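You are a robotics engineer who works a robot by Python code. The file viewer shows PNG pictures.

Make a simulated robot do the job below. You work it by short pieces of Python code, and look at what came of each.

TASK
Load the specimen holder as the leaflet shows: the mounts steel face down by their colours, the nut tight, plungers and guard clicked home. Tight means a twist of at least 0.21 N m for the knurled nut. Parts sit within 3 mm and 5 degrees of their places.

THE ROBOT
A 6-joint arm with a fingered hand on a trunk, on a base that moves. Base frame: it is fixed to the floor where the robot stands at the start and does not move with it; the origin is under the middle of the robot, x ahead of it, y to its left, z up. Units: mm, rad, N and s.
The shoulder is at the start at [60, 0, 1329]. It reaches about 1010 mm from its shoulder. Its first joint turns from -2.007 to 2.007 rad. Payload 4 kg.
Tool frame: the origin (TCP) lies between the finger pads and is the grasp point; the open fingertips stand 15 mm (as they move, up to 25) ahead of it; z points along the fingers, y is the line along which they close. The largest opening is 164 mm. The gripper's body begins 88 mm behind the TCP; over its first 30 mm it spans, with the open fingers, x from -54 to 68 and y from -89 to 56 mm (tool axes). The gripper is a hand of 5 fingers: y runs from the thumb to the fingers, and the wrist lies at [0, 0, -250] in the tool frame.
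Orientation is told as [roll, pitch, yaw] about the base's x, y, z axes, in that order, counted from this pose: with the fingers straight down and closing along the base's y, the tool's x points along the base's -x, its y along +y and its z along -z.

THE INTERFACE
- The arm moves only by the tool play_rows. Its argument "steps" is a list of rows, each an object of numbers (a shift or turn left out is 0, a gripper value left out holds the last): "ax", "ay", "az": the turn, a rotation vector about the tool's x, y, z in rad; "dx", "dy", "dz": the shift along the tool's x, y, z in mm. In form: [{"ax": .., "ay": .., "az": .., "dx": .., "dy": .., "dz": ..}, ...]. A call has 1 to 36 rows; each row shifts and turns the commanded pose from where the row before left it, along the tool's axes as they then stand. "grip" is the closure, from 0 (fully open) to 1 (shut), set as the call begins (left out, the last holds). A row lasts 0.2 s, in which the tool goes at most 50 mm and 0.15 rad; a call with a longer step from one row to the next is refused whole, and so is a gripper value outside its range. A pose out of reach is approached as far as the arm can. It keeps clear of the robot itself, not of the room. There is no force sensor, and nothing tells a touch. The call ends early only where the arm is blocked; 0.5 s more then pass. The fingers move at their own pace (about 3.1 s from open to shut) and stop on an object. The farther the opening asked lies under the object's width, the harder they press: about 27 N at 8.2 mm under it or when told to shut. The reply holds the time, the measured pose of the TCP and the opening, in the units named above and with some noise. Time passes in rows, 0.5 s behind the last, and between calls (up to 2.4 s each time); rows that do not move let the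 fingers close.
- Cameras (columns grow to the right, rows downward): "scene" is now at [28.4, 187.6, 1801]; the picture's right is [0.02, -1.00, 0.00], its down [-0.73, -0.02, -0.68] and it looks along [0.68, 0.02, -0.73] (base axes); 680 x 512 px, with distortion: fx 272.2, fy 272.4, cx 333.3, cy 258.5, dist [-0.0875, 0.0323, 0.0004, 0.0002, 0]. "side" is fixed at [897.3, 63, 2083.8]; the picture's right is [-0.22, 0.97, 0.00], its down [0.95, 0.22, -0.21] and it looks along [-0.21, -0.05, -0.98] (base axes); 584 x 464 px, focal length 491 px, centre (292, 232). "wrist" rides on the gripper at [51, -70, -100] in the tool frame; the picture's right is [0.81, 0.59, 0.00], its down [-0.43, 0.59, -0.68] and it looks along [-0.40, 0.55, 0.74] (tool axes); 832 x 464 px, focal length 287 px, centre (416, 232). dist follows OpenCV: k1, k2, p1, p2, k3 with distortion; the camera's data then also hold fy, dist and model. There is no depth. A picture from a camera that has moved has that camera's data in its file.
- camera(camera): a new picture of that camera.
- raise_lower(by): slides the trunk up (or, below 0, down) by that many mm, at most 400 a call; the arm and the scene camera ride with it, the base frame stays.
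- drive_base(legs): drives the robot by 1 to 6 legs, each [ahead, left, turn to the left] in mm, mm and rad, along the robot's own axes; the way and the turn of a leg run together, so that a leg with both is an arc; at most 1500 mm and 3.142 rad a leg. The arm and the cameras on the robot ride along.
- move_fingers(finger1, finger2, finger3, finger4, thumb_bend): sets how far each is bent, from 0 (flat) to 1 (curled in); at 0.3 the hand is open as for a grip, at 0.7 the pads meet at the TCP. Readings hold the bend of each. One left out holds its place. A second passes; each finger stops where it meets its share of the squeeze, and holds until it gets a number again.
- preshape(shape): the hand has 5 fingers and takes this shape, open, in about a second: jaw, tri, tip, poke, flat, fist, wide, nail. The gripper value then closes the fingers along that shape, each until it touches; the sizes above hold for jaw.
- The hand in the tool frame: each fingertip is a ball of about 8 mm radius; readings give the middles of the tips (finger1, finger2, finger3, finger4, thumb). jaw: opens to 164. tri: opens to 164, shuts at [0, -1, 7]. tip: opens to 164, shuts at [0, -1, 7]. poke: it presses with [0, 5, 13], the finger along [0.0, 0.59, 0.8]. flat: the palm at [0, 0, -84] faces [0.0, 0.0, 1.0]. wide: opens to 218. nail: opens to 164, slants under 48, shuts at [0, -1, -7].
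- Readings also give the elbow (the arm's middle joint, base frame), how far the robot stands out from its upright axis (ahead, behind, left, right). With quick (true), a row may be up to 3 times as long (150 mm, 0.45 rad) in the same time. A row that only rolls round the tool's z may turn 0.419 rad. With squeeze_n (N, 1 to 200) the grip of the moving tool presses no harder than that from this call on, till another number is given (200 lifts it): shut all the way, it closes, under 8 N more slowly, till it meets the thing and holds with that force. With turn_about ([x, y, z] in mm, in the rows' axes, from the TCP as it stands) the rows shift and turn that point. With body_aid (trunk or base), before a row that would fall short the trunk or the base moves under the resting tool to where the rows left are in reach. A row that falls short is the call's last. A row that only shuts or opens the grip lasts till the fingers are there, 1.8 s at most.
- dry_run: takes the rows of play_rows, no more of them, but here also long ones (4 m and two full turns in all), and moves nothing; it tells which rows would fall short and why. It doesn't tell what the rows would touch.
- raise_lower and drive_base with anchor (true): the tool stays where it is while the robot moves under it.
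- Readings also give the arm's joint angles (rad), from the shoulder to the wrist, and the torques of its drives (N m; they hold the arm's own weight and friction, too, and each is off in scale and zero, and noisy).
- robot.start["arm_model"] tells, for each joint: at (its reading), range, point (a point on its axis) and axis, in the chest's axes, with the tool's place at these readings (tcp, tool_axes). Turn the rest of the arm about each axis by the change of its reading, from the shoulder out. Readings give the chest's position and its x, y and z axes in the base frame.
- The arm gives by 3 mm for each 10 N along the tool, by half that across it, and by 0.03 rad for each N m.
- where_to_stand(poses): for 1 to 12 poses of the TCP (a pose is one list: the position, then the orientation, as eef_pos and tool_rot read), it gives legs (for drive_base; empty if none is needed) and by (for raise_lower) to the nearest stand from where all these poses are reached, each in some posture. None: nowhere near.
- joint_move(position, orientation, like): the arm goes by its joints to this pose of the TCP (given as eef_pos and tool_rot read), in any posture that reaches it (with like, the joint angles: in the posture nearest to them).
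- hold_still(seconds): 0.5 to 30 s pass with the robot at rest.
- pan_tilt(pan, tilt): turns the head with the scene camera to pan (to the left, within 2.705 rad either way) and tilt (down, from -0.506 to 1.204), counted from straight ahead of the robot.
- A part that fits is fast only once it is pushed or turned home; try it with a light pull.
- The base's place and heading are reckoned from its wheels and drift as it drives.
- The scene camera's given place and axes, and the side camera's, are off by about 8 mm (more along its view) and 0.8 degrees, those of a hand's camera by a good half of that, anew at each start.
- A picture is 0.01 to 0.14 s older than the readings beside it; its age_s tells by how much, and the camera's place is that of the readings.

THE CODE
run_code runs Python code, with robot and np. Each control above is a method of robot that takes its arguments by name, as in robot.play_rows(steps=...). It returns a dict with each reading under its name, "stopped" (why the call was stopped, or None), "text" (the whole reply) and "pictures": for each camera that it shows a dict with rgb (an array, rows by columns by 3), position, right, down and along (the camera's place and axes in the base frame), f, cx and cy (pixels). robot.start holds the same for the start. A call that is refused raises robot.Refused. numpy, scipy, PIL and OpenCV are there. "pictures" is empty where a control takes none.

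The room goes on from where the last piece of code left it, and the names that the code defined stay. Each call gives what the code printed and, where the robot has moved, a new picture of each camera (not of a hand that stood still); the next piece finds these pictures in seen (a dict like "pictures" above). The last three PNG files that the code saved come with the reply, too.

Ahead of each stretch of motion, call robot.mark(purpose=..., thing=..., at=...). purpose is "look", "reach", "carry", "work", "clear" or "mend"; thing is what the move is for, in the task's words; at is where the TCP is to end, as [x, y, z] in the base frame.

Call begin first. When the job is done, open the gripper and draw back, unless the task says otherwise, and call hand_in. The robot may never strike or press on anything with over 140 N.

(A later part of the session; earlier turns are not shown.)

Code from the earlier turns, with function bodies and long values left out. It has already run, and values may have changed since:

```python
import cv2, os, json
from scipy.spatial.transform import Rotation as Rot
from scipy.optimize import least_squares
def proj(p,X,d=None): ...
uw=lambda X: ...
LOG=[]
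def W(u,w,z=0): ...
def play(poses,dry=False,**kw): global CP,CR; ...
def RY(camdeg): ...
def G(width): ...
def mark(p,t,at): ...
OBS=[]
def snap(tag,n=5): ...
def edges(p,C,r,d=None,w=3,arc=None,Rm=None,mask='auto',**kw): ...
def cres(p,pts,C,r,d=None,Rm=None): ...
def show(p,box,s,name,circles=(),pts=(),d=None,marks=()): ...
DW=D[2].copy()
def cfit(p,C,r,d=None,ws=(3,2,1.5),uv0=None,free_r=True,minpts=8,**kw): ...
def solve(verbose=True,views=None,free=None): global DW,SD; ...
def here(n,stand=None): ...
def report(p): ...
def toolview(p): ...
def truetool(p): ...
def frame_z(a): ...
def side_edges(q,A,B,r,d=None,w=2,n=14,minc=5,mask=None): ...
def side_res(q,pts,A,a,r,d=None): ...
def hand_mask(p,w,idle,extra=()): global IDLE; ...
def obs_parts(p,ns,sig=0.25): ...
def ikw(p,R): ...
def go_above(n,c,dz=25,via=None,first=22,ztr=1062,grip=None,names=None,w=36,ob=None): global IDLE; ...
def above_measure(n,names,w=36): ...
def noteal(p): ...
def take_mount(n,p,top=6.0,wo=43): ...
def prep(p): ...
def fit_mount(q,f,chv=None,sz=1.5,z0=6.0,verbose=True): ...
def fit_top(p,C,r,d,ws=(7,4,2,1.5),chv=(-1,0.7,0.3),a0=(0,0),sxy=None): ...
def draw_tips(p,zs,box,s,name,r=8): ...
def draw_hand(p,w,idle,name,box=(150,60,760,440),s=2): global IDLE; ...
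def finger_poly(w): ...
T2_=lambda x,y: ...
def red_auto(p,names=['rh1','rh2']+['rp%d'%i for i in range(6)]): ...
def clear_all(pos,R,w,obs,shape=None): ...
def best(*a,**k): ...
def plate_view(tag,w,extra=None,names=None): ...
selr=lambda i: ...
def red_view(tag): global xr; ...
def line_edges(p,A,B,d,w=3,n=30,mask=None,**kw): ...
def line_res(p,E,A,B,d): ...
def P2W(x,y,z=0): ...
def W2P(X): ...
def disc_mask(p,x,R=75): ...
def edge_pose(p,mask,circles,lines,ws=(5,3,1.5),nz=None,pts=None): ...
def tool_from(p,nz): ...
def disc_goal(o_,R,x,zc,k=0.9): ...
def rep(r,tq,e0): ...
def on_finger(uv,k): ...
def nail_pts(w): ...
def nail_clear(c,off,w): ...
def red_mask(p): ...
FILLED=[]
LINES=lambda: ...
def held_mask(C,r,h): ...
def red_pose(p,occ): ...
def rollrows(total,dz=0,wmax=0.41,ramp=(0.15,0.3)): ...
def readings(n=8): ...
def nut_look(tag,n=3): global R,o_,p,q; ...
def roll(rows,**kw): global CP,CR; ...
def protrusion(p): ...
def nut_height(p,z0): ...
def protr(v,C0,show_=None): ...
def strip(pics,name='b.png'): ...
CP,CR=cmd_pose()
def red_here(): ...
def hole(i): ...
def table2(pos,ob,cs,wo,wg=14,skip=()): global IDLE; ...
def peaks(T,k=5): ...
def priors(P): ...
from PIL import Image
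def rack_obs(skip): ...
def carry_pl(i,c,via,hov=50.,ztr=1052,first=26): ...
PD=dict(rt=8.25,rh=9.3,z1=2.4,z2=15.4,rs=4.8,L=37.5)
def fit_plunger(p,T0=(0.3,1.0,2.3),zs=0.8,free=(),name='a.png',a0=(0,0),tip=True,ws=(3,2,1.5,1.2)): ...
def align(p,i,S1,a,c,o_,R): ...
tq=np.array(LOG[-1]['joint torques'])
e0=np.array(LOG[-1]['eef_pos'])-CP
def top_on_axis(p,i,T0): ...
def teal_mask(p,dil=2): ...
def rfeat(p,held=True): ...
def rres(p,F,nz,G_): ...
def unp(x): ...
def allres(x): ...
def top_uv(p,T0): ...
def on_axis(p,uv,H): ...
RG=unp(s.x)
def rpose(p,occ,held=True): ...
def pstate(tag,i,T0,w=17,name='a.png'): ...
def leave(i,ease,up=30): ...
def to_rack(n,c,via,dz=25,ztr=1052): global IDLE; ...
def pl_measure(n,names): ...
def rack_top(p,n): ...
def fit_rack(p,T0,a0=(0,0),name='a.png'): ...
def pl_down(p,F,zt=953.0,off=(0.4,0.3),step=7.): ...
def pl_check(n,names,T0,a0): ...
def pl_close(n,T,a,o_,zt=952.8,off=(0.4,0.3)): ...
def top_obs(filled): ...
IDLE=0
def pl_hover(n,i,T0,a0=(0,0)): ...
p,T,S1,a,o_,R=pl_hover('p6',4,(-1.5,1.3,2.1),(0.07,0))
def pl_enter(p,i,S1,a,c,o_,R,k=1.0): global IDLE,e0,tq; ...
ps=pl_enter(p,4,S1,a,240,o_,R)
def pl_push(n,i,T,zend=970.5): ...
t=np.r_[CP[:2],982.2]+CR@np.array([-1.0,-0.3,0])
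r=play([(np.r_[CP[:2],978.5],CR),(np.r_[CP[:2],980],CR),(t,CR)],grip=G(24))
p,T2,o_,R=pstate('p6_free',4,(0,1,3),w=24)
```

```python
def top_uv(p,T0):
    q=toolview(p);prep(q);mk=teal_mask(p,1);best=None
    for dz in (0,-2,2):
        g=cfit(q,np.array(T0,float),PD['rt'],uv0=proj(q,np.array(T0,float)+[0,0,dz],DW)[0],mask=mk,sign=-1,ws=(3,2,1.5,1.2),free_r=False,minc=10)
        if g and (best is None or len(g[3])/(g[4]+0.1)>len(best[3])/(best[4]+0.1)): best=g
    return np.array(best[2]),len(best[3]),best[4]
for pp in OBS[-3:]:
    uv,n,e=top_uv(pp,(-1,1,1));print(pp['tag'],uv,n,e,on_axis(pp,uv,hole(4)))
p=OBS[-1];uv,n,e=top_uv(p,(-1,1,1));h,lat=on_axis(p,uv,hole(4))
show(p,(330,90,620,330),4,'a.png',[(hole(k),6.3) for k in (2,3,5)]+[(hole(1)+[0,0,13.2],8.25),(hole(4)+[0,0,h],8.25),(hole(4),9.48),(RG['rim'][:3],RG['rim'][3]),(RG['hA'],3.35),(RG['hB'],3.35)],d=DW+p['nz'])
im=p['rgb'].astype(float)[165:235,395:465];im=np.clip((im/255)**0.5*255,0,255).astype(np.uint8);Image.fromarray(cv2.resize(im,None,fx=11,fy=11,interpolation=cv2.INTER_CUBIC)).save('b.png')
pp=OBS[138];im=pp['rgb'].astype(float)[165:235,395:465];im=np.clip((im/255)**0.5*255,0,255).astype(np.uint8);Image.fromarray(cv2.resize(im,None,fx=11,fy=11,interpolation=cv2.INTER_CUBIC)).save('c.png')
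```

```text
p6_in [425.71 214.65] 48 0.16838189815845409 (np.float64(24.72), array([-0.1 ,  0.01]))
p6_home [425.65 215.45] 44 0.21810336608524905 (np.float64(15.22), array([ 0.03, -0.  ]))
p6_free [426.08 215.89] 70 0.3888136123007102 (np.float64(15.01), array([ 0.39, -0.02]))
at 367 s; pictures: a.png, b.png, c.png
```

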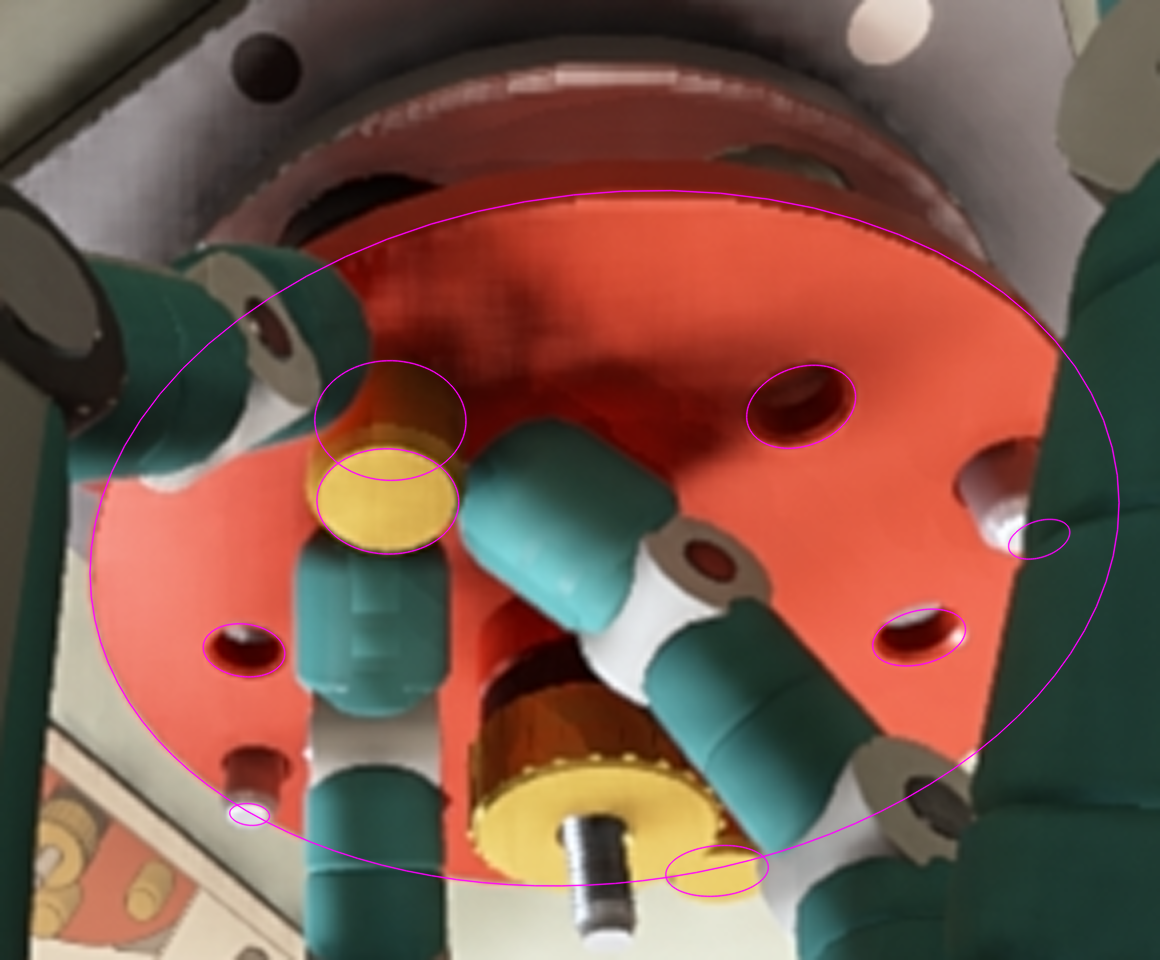

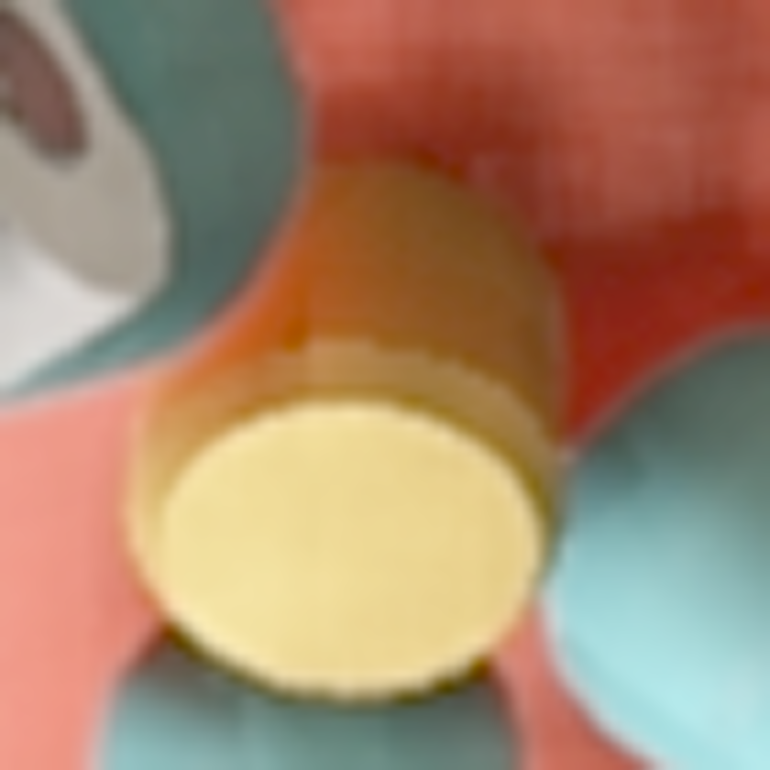

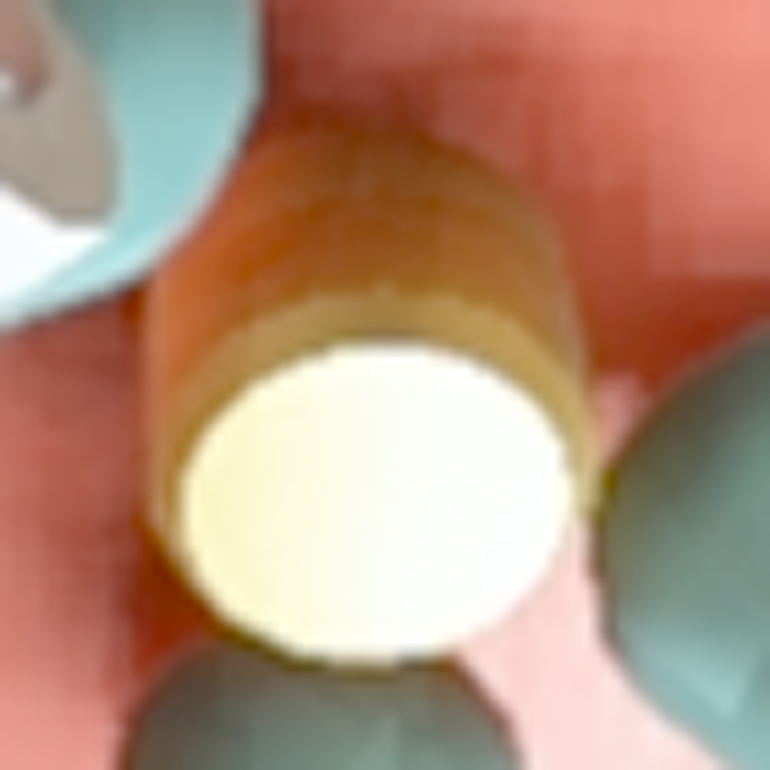

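```python
t=CP+CR@np.array([-1.2,0.8,0]);t[2]=CP[2]+1.2
r=play([(t,CR)]*3,grip=1.0);rep(r,tq,e0)
p,T2,o_,R=pstate('p6_re',4,(-0.5,1.5,3))
```

```text
t 368.2 cmd [728.96 -46.52 983.46] err [ 0.44 -0.78 -1.46] rot err mrad [-1.89  3.13  0.41] w 15.5
torque [-0.11  0.46 -0.11 -0.1   0.08  0.   -0.01] err change [-0.81 -1.02 -3.09]
p6_re 152 cam in cmd [ 49.16 -71.69 -99.21] rot [-1.82 -0.05 -2.54]
dots 1 holes [2, 3, 5] edges [47, 0, 29, 0] res [[-0.2, -0.2], [-0.7, 0.5], [0.9, 0.4], [-0.3, -0.4]]
true-cmd [ 0.45 -0.46 -2.03] TCP over disc 17.56 top on axis 16.77 [ 0.09 -0.  ] in tool [0.47 1.51 0.78] uv [429.33 213.98] 38 tips [[9.3, 11.9, 5.0], [-6.9, 9.0, 4.9]] [0.2, -9.8, 3.8]
at 368 s; pictures: scene, wrist, side, a.png
```

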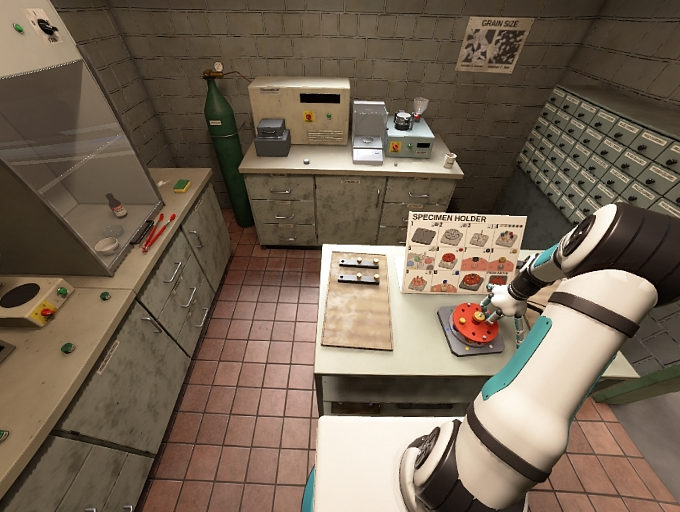

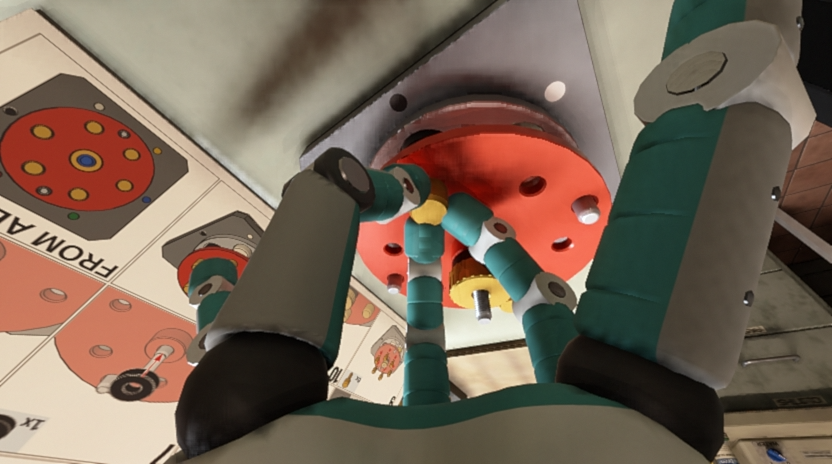

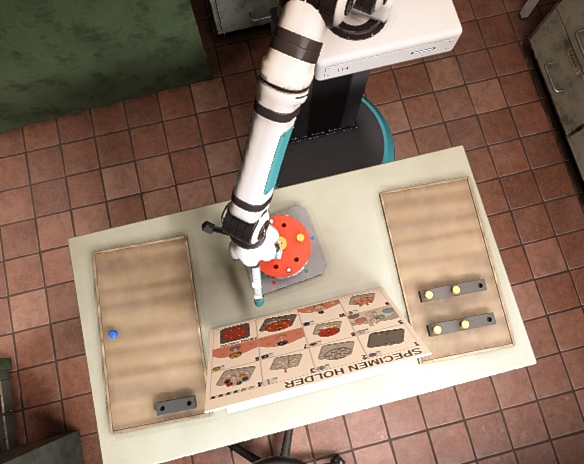

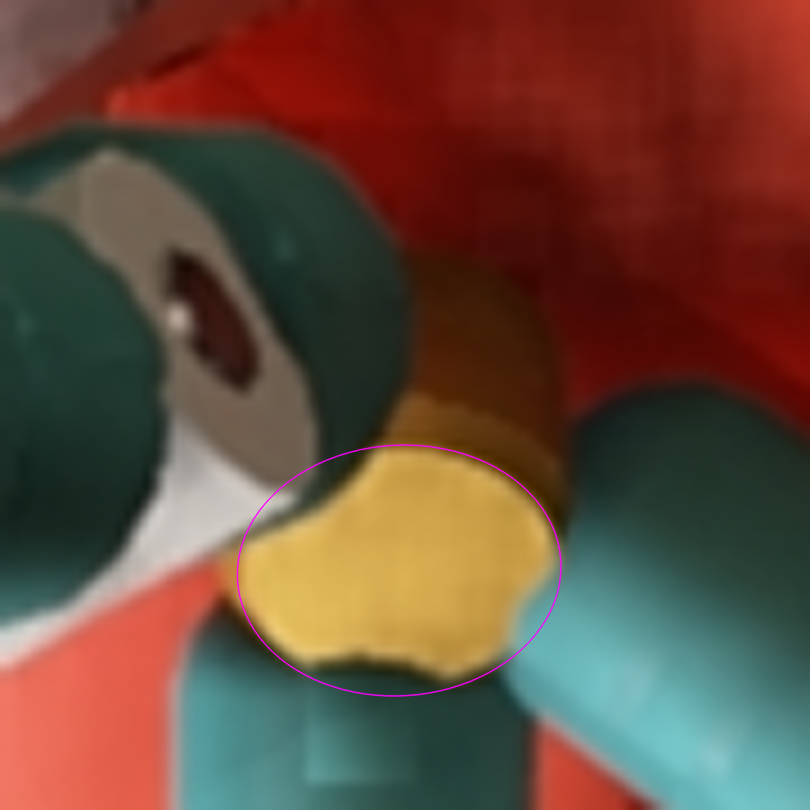

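```python
p,T2,o_,R=pl_push('p6',4,T2,971.0)
def pl_pull(n,i,T,zt,name='b.png'):
    "zt: true height of the TCP at the seat; pulls about 6 N"
    z=zt+0.9+0.6+2.0
    r=play([(np.r_[CP[:2],zz],CR) for zz in (CP[2]+4.5,z-3,z-1,z)]);rep(r,tq,e0)
    return pstate(n+'_pull',i,T,name=name)
zt=o_[2];print(zt)
```

```text
t 369.4 cmd [728.96 -46.52 971.  ] err [0.64 0.92 8.4 ] rot err mrad [-0.25  0.61  1.41] w 16.1
torque [ 0.01  9.49  0.1   4.78 -0.13 -0.01 -0.02] err change [-0.61  0.68  6.77]
p6_home 153 cam in cmd [  48.93  -70.37 -106.77] rot [-0.08 -1.6  -3.15]
dots 1 holes [3] edges [46, 0, 3, 0] res [[-0.3, -0.1], [0.6, 0.8]]
true-cmd [ 0.14 -0.1   7.48] TCP over disc 14.61 top on axis 15.58 [ 0.14 -0.01] in tool [ 0.25  1.01 -0.98] uv [428.46 215.99] 30 tips [[8.1, 10.7, 3.9], [-7.1, 8.6, 4.4]] [0.2, -9.8, 3.8]
978.4797771694606
at 369 s; pictures: scene, wrist, side, a.png
```

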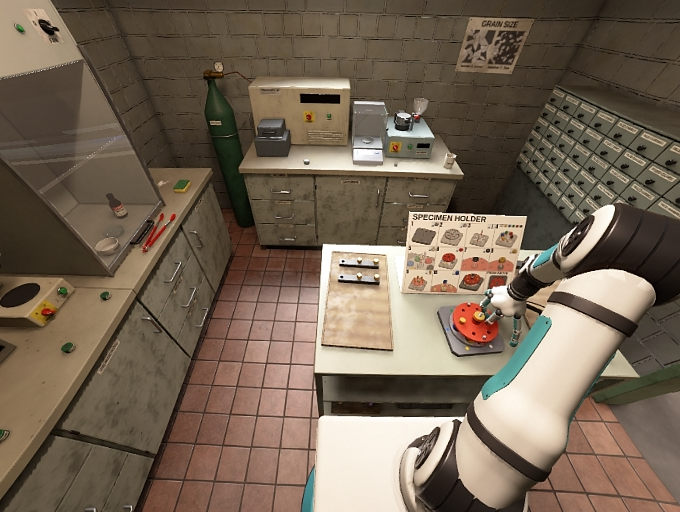

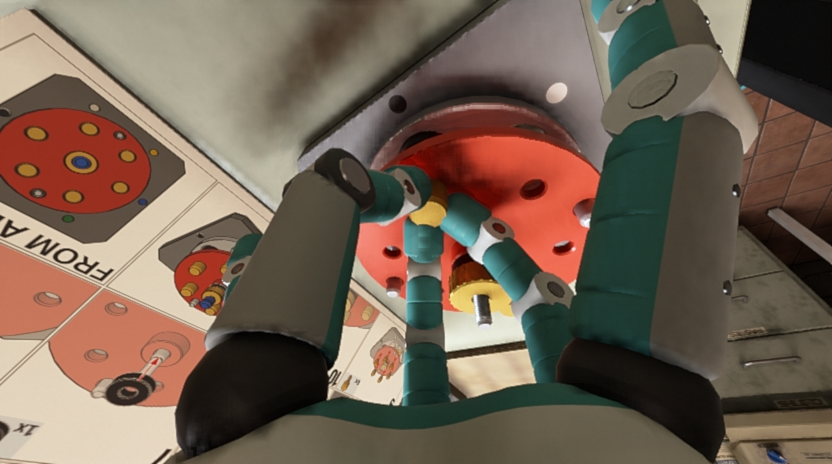

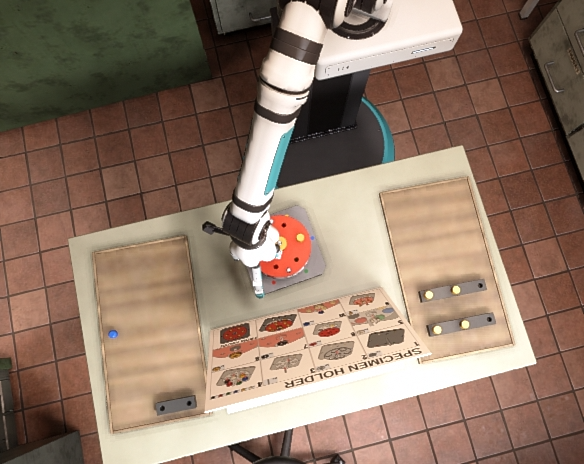

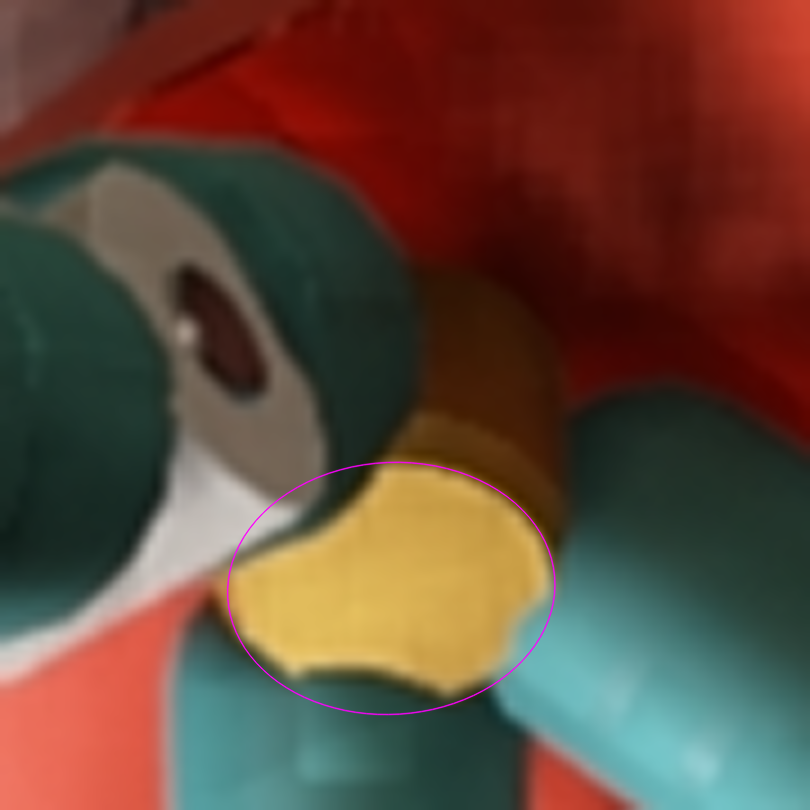

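```python
p,T2,o_,R=pl_pull('p6',4,T2,zt+0.5)
```

```text
t 370.3 cmd [728.96 -46.52 982.48] err [ 0.74  0.62 -2.88] rot err mrad [0.63 4.76 1.6 ] w 15.2
torque [ 1.01 -1.73 -0.18  1.13  0.07  0.74 -0.06] err change [-0.51  0.38 -4.51]
p6_pull 154 cam in cmd [ 49.96 -72.21 -97.45] rot [-1.34 -0.51 -1.78]
dots 1 holes [3, 5] edges [46, 0, 1, 0] res [[-0.2, -0.2], [0.4, 0.7], [-0.2, -0.1]]
true-cmd [ 0.02 -0.37 -2.98] TCP over disc 15.63 top on axis 15.88 [-0.29  0.01] in tool [ 0.4   1.42 -0.26] uv [429.18 215.38] 29 tips [[7.8, 11.1, 4.9], [-6.3, 8.8, 5.0]] [0.2, -9.8, 3.8]
at 370 s; pictures: scene, wrist, side, b.png
```

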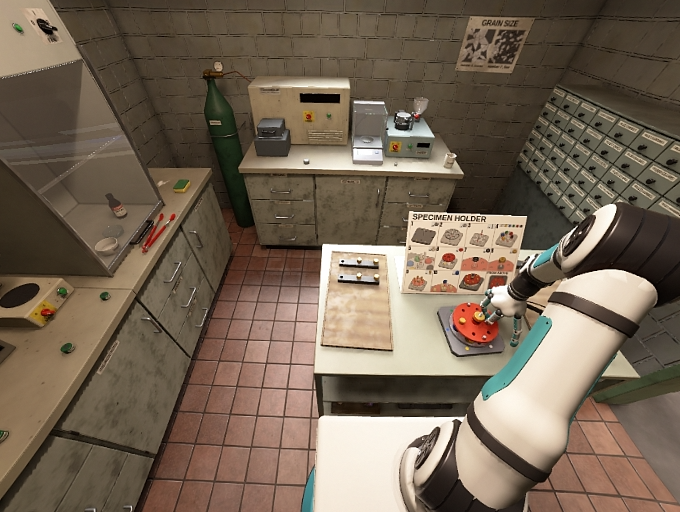

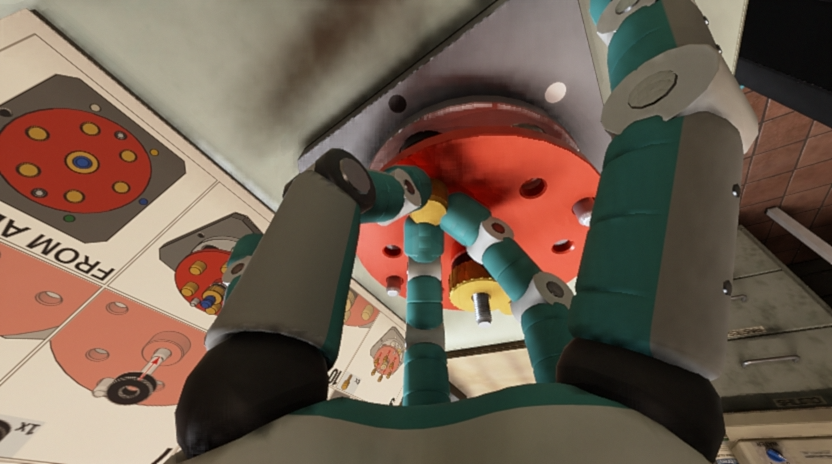

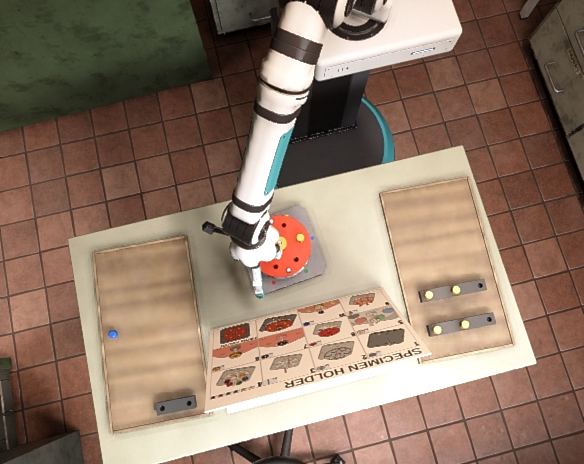

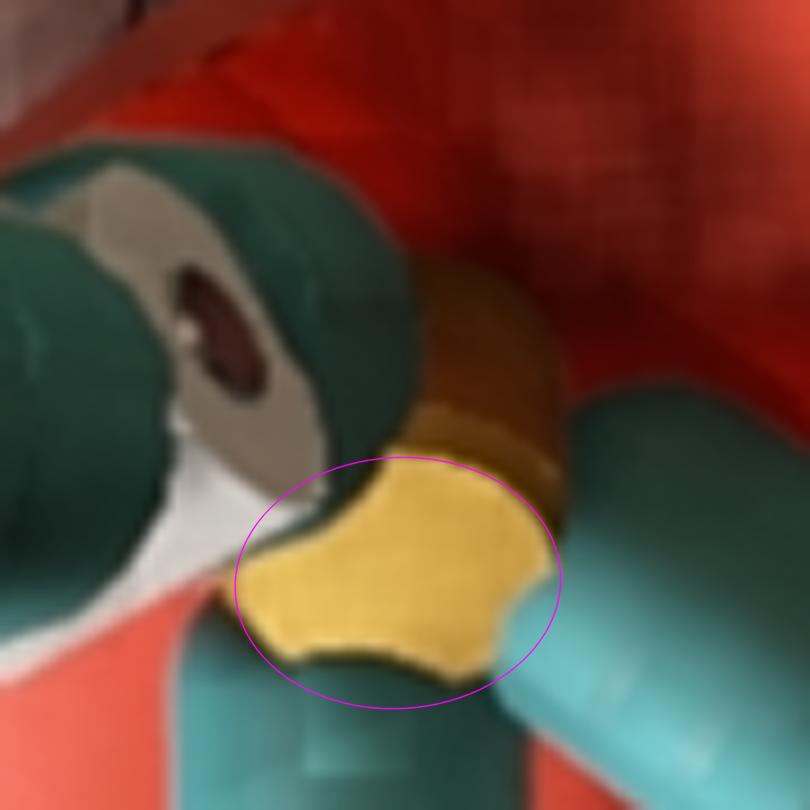

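```python
sh=np.array(LOG[-1]['chest position'][:2])+60*np.array([np.cos(0.468),np.sin(0.468)])
def radial(): v=CP[:2]-sh;return np.r_[v/np.linalg.norm(v),0]
r=play([(CP+0.9*radial()+[0,0,0.4],CR)]);rep(r,tq,e0)
p,T2,o_,R=pstate('p6_pull2',4,T2)
```

```text
t 371.3 cmd [729.85 -46.68 982.88] err [ 0.35  0.68 -2.88] rot err mrad [1.46 5.3  1.67] w 15.0
torque [-0.38 -4.85  0.02 -3.21  0.21 -0.49  0.  ] err change [-0.9   0.44 -4.51]
p6_pull2 155 cam in cmd [ 50.41 -70.47 -98.77] rot [-2.84  2.12 -1.51]
dots 2 holes [2, 3, 5] edges [46, 0, 1, 0] res [[-0.2, -0.1], [0.0, -0.3], [-0.2, 0.7], [0.4, 0.5], [0.1, 0.2]]
true-cmd [-0.39 -0.32 -2.9 ] TCP over disc 16.12 top on axis 15.78 [ 0.08 -0.  ] in tool [0.48 1.56 0.32] uv [429.45 214.67] 27 tips [[7.8, 11.1, 4.9], [-7.0, 10.4, 5.3]] [1.0, -9.1, 4.1]
at 371 s; pictures: scene, wrist, side, a.png
```

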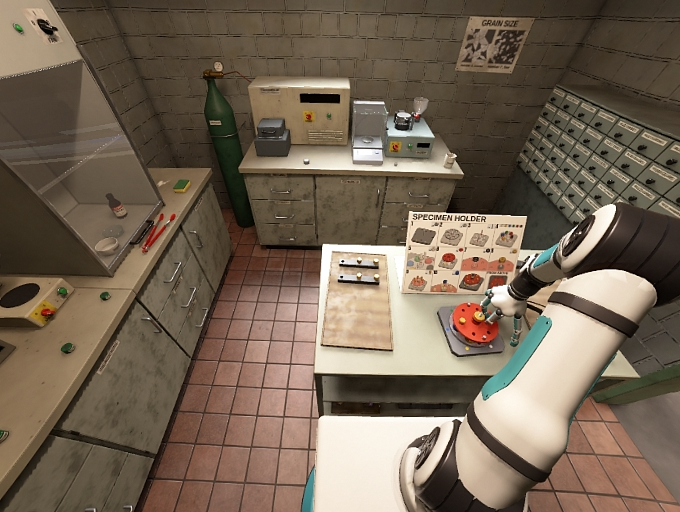

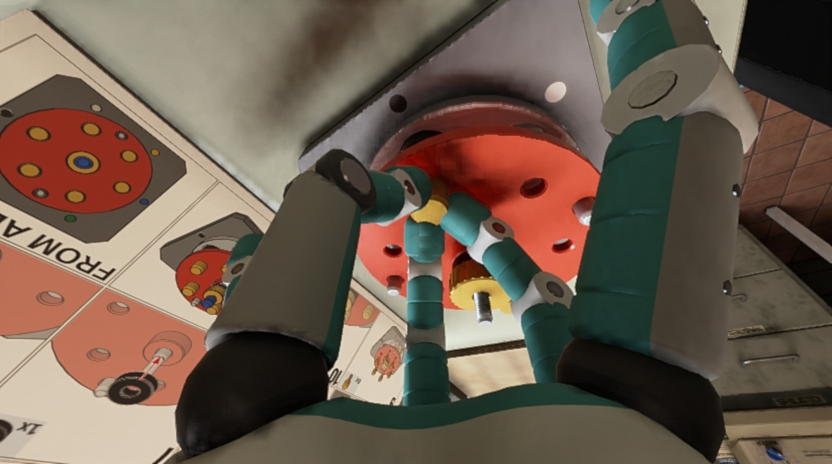

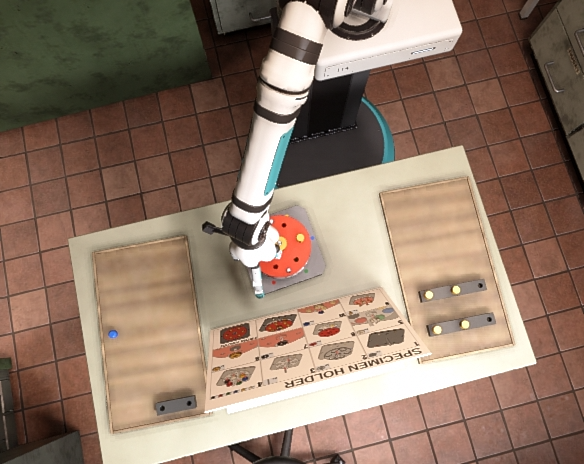

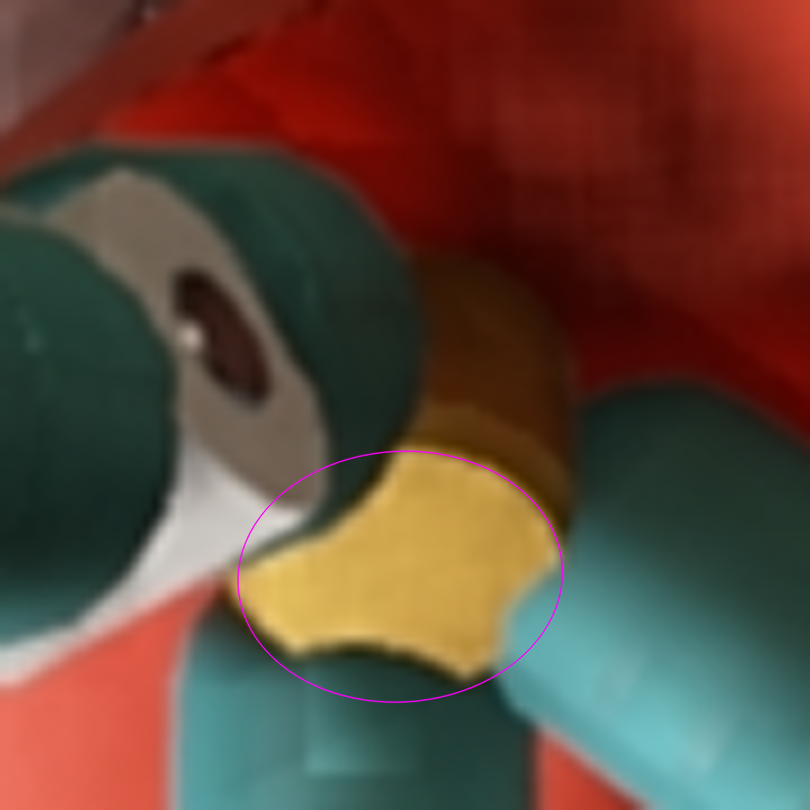

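```python
def leave(i,ease,up=30,w=25):
    P0=CP+[0,0,-ease];mark('clear','plunger',P0+[0,0,up])
    r=play([(P0,CR),(P0,CR)]+[(P0+[0,0,z],CR) for z in (3,10,20,up)],grip=G(w))
    if i not in FILLED: FILLED.append(i)
    p=snap('q%d_left'%i);o_,R=rpose(p,hand_mask(p,w,r['bend'][0]),held=False)
    uv,n,e=top_uv(p,R.T@(hole(i)+[0,0,14.3]-o_));print('left at',on_axis(p,uv,hole(i)),n,round(e,2))
    show(p,(250,40,650,320),3,'b.png',[(hole(k)+[0,0,14.3],8.25) for k in FILLED],d=DW+p['nz']);return r
r=leave(4,2.2)
ps=to_rack('p2',190,[(W(670,-30,1056),RY(205),90)],ztr=1058)
print(clear_all(here('p2')+[0,0,4],RY(190),34,rack_obs(['p2'])))
print(np.array([uw(p_[0]) for p_ in ps]).round(0).tolist())
```

```text
t 373.7 cmd [ 729.85  -46.68 1010.68] err [ 0.75  1.98 -2.38] rot err mrad [0.04 1.99 2.48] w 25.1
q4_left 156 cam in cmd [ 49.17 -70.21 -98.58] rot [-0.68  0.2  -1.93]
dots 1 holes [2, 3, 5] edges [49, 2, 55, 0] res [[-0.3, -0.2], [2.2, 1.8], [0.3, 0.3], [-0.5, -0.4]]
left at (np.float64(14.65), array([ 0.64, -0.02])) 53 0.43
16 rows; least clearances [('nut', (11.9, 1)), ('p2', (14.2, 16)), ('leaf', (15.7, 12)), ('stud', (18.8, 1)), ('q4', (23.6, 1)), ('rack1', (29.5, 16))]
{'leaf': 33.8, 'p1': 25.9, 'p4': 24.4, 'p5': 24.4, 'rack1': 8.5, 'rack2': 33.2, 'stud': 344.1, 'nut': 334.3, 'disc': 285.0, 'hA': 375.7, 'hB': 310.2, 'q1': 300.6, 'q4': 383.9}
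[[630.0, -371.0, 1026.0], [632.0, -358.0, 1056.0], [637.0, -313.0, 1058.0], [642.0, -269.0, 1057.0], [647.0, -224.0, 1057.0], [652.0, -179.0, 1057.0], [658.0, -135.0, 1057.0], [665.0, -91.0, 1056.0], [682.0, -49.0, 1053.0], [711.0, -15.0, 1049.0], [747.0, 10.0, 1042.0], [786.0, 31.0, 1035.0], [817.0, 46.0, 1020.0], [824.0, 50.0, 996.0], [824.0, 50.0, 979.0], [824.0, 50.0, 974.0]]
at 374 s; pictures: scene, wrist, side, b.png
```

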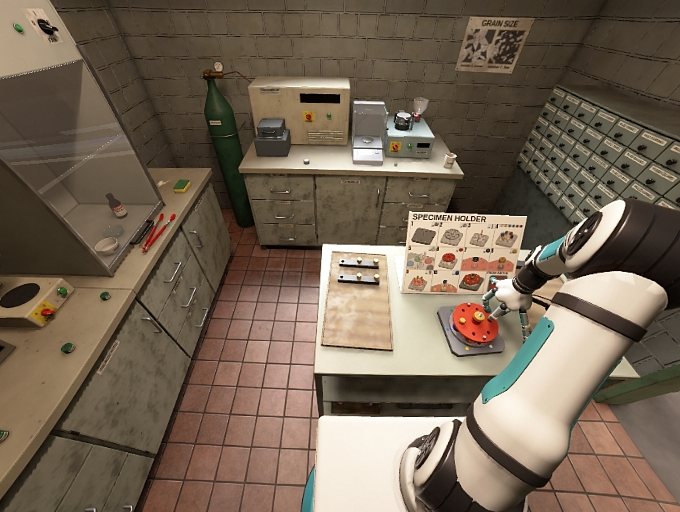

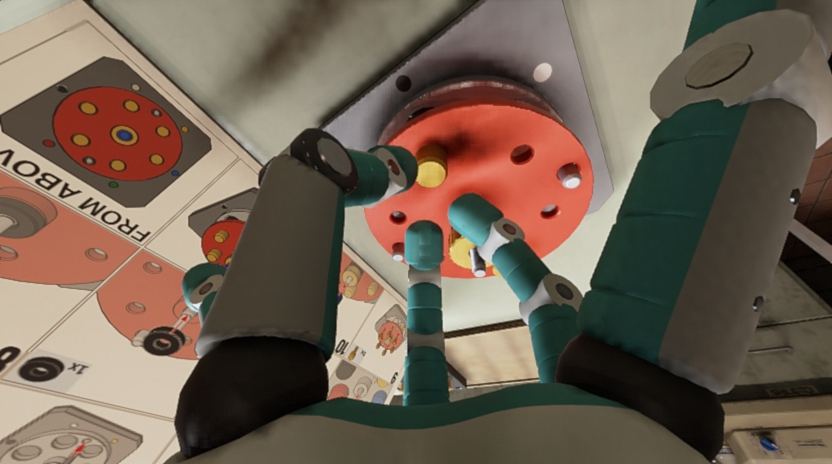

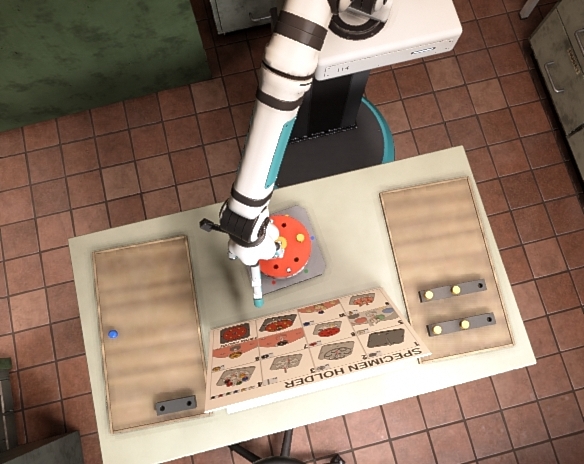

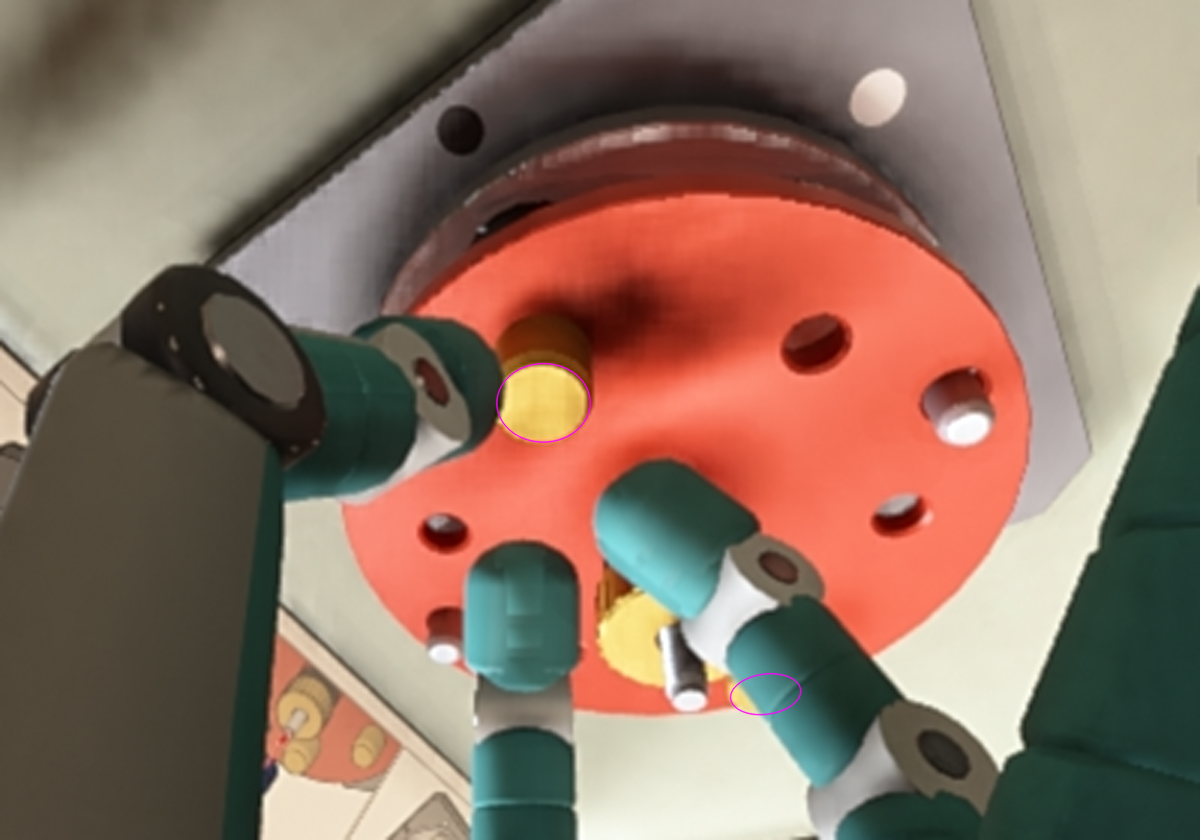

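```python
ps=to_rack('p2',190,[(W(675,25,1056),RY(200),100)],ztr=1060)
mark('reach','plunger',here('p2')+[0,0,5])
r=play(ps,grip=G(34))
def pl_above(n,names):
    p=snap(n+'_above');p['occ']=hand_mask(p,34,0.)
    fs=obs_parts(p,names);solve(False);report(p)
    o_,R=truetool(p);print('true-cmd',o_-CP,'part - true',here(n)-o_)
    C=rack_top(p,n);T,a=fit_rack(p,R.T@(C-o_));F=o_+R@(T+38.5*a);print('foot',uw(F),'top',uw(o_+R@T));return p,T,a,F
def fit_rack(p,T0,a0=(0,0),name='a.png'):
    q=toolview(p);prep(q);mk=teal_mask(p,1);x=np.r_[T0[:2],a0].astype(float)
    def geo(x):
        a=np.r_[x[2:4],1.];a/=np.linalg.norm(a);T=np.r_[x[:2],T0[2]];return a,frame_z(a),T,T+a*PD['z1'],T+a*PD['z2']
    for w in (3.5,2,1.5,1.2):
        a,Rm,T,A,B=geo(x)
        E=[edges(q,T,PD['rt']-0.1,w=w,Rm=Rm,mask=mk,sign=-1,minc=15),side_edges(q,A+a,B-a,PD['rh'],w=w,n=14,mask=mk),edges(q,B,PD['rh']-0.1,w=w,arc=(0,85),Rm=Rm,mask=mk,minc=4,ch=(-0.6,-0.3,1),sign=1)]
        def res(x):
            a,Rm,T,A,B=geo(x)
            return np.r_[0.5*cres(q,E[0],T,PD['rt']-0.1,DW,Rm),side_res(q,E[1],A,a,PD['rh']),cres(q,E[2],B,PD['rh']-0.1,DW,Rm),x[2:4]/0.3]
        s=least_squares(res,x,loss='cauchy',f_scale=max(0.4,w/5),x_scale=[1,1,.02,.02]);x=s.x
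    a,Rm,T,A,B=geo(x);uv=proj(q,T,DW)[0].astype(int)
    show(q,(uv[0]-35,uv[1]-45,uv[0]+35,uv[1]+30),10,name,[(T,PD['rt'],Rm),(B,PD['rh'],Rm)],pts=[e for e in E if len(e)])
    print('top',T,'tilt deg',np.degrees(a[:2]).round(1),'foot',T+38.5*a,[len(e) for e in E]);return T,a
p,T,a,F=pl_above('p2',['p1','p2','p4','p5'])
```

```text
17 rows; least clearances [('nut', (11.9, 1)), ('p2', (14.2, 17)), ('stud', (18.7, 1)), ('q4', (23.5, 1)), ('rack1', (29.5, 17)), ('leaf', (29.9, 13))]
t 378.0 cmd [712.12 416.59 974.05] err [-0.22  1.11 -0.55] rot err mrad [-4.41 -0.74  0.86] w 35.0
p2_above 157 cam in cmd [ 51.13 -67.26 -99.75] rot [ 4.3  -3.13 -0.91]
skip p1 0.0 [0, 0, 0]
skip p4 0.0 [0, 0, 0]
skip p5 0.2 [1, 16, 12]
p2_above {'p2': (-0.0, 0.0)} (array([-0.74,  0.14,  0.04]), array([-0.08, -0.35, -0.06]))
true-cmd [ 0.11  2.04 -1.52] part - true [ -0.3   -1.9  -23.45]
top face [711.68 416.85 950.3 ] vs outline [-0.25  0.11] 57 0.22 in tool [ 0.03 -1.76 22.24]
top [-0.   -1.83 22.24] tilt deg [-0.6  0.1] foot [-0.43 -1.76 60.73] [54, 14, 24]
foot [823.48  49.77 911.8 ] top [823.21  50.2  950.3 ]
at 378 s; pictures: scene, wrist, side, a.png
```

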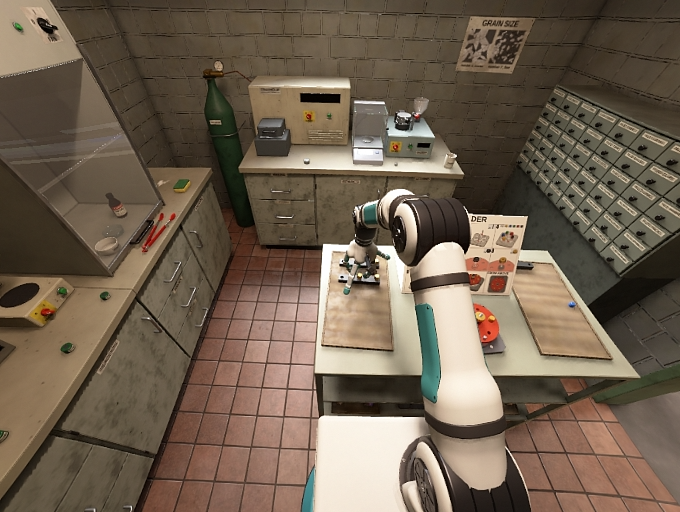

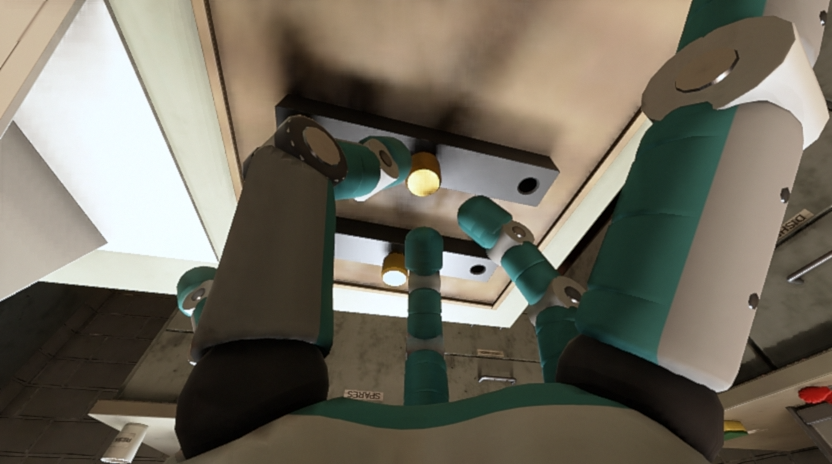

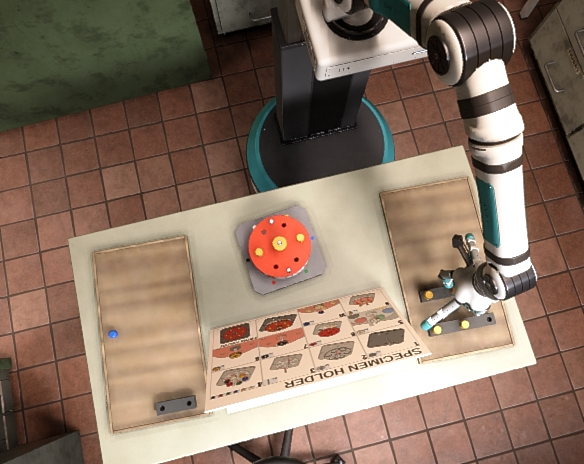

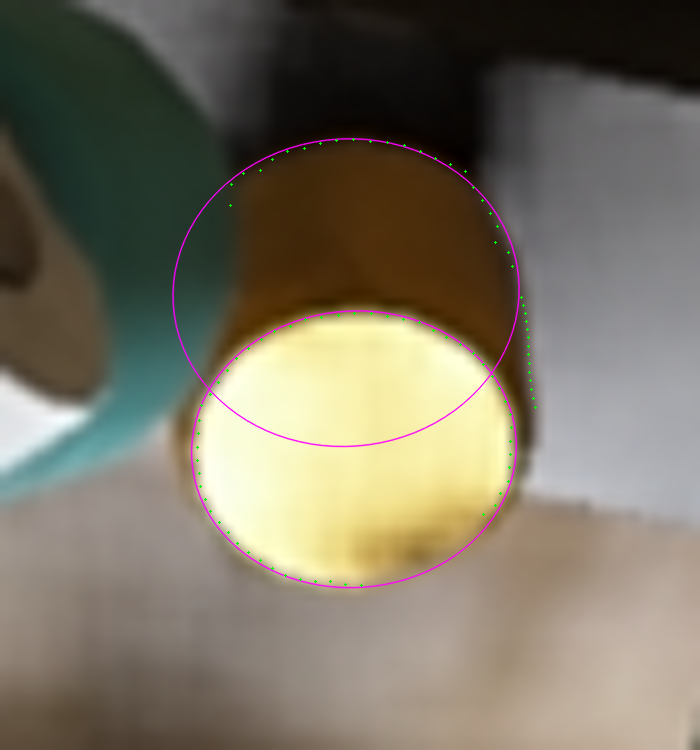

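```python
r=play(pl_down(p,F,zt=954.0,off=(0.4,0.8)),grip=G(34))
def pl_check(n,names,T0,a0,Ttop):
    p=snap(n+'_down');p['occ']=hand_mask(p,34,0.)
    fs=obs_parts(p,names);solve(False);o_,R=truetool(p);print('true-cmd',o_-CP,'true z',o_[2],'expected',R.T@(Ttop-o_))
    T,a=fit_rack(p,R.T@(Ttop-o_),a0);return p,T,a,o_,R
o_,R=truetool(p);Ttop=o_+R@T
p,T,a,o_,R=pl_check('p2',['p1','p2','p4','p5'],None,a[:2],Ttop)
```

```text
t 379.2 cmd [712.16 413.58 955.52] err [ 1.54  0.72 -3.42] rot err mrad [-6.32 -0.15  0.85] w 35.0
p2_down 158 cam in cmd [ 49.17 -69.37 -97.38] rot [ 4.11 -4.03 -0.49]
skip p1 0.0 [0, 0, 0]
skip p2 0.38 [6, 35, 22]
skip p4 0.0 [0, 0, 0]
skip p5 0.18 [2, 14, 12]
Traceback (most recent call last):
  File "code26", line 61, in solve
    S=Spy(PAR);S.used=set();b(S);deps.append([k for k in S.used if k in sl])
                            ~^^^
  File "code26", line 56, in <lambda>
    blocks=[(lambda P,v=v:vres(v,P)) for v in (VIEWS if views is None else views)]+[priors]
                          ~~~~^^^^^
  File "code26", line 40, in vres
    if v['stand']: X=w2o(X,P['s%d'%v['stand']])
                     ~~~^^^^^^^^^^^^^^^^^^^^^^^
  File "code10", line 8, in w2o
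    R,t=standT(s);return (np.atleast_2d(X)-PIV-t)@R+PIV
                          ~~~~~~~~~~~~~~~~^~~~
ValueError: operands could not be broadcast together with shapes (1,0) (3,)
at 379 s; pictures: scene, wrist, side
```

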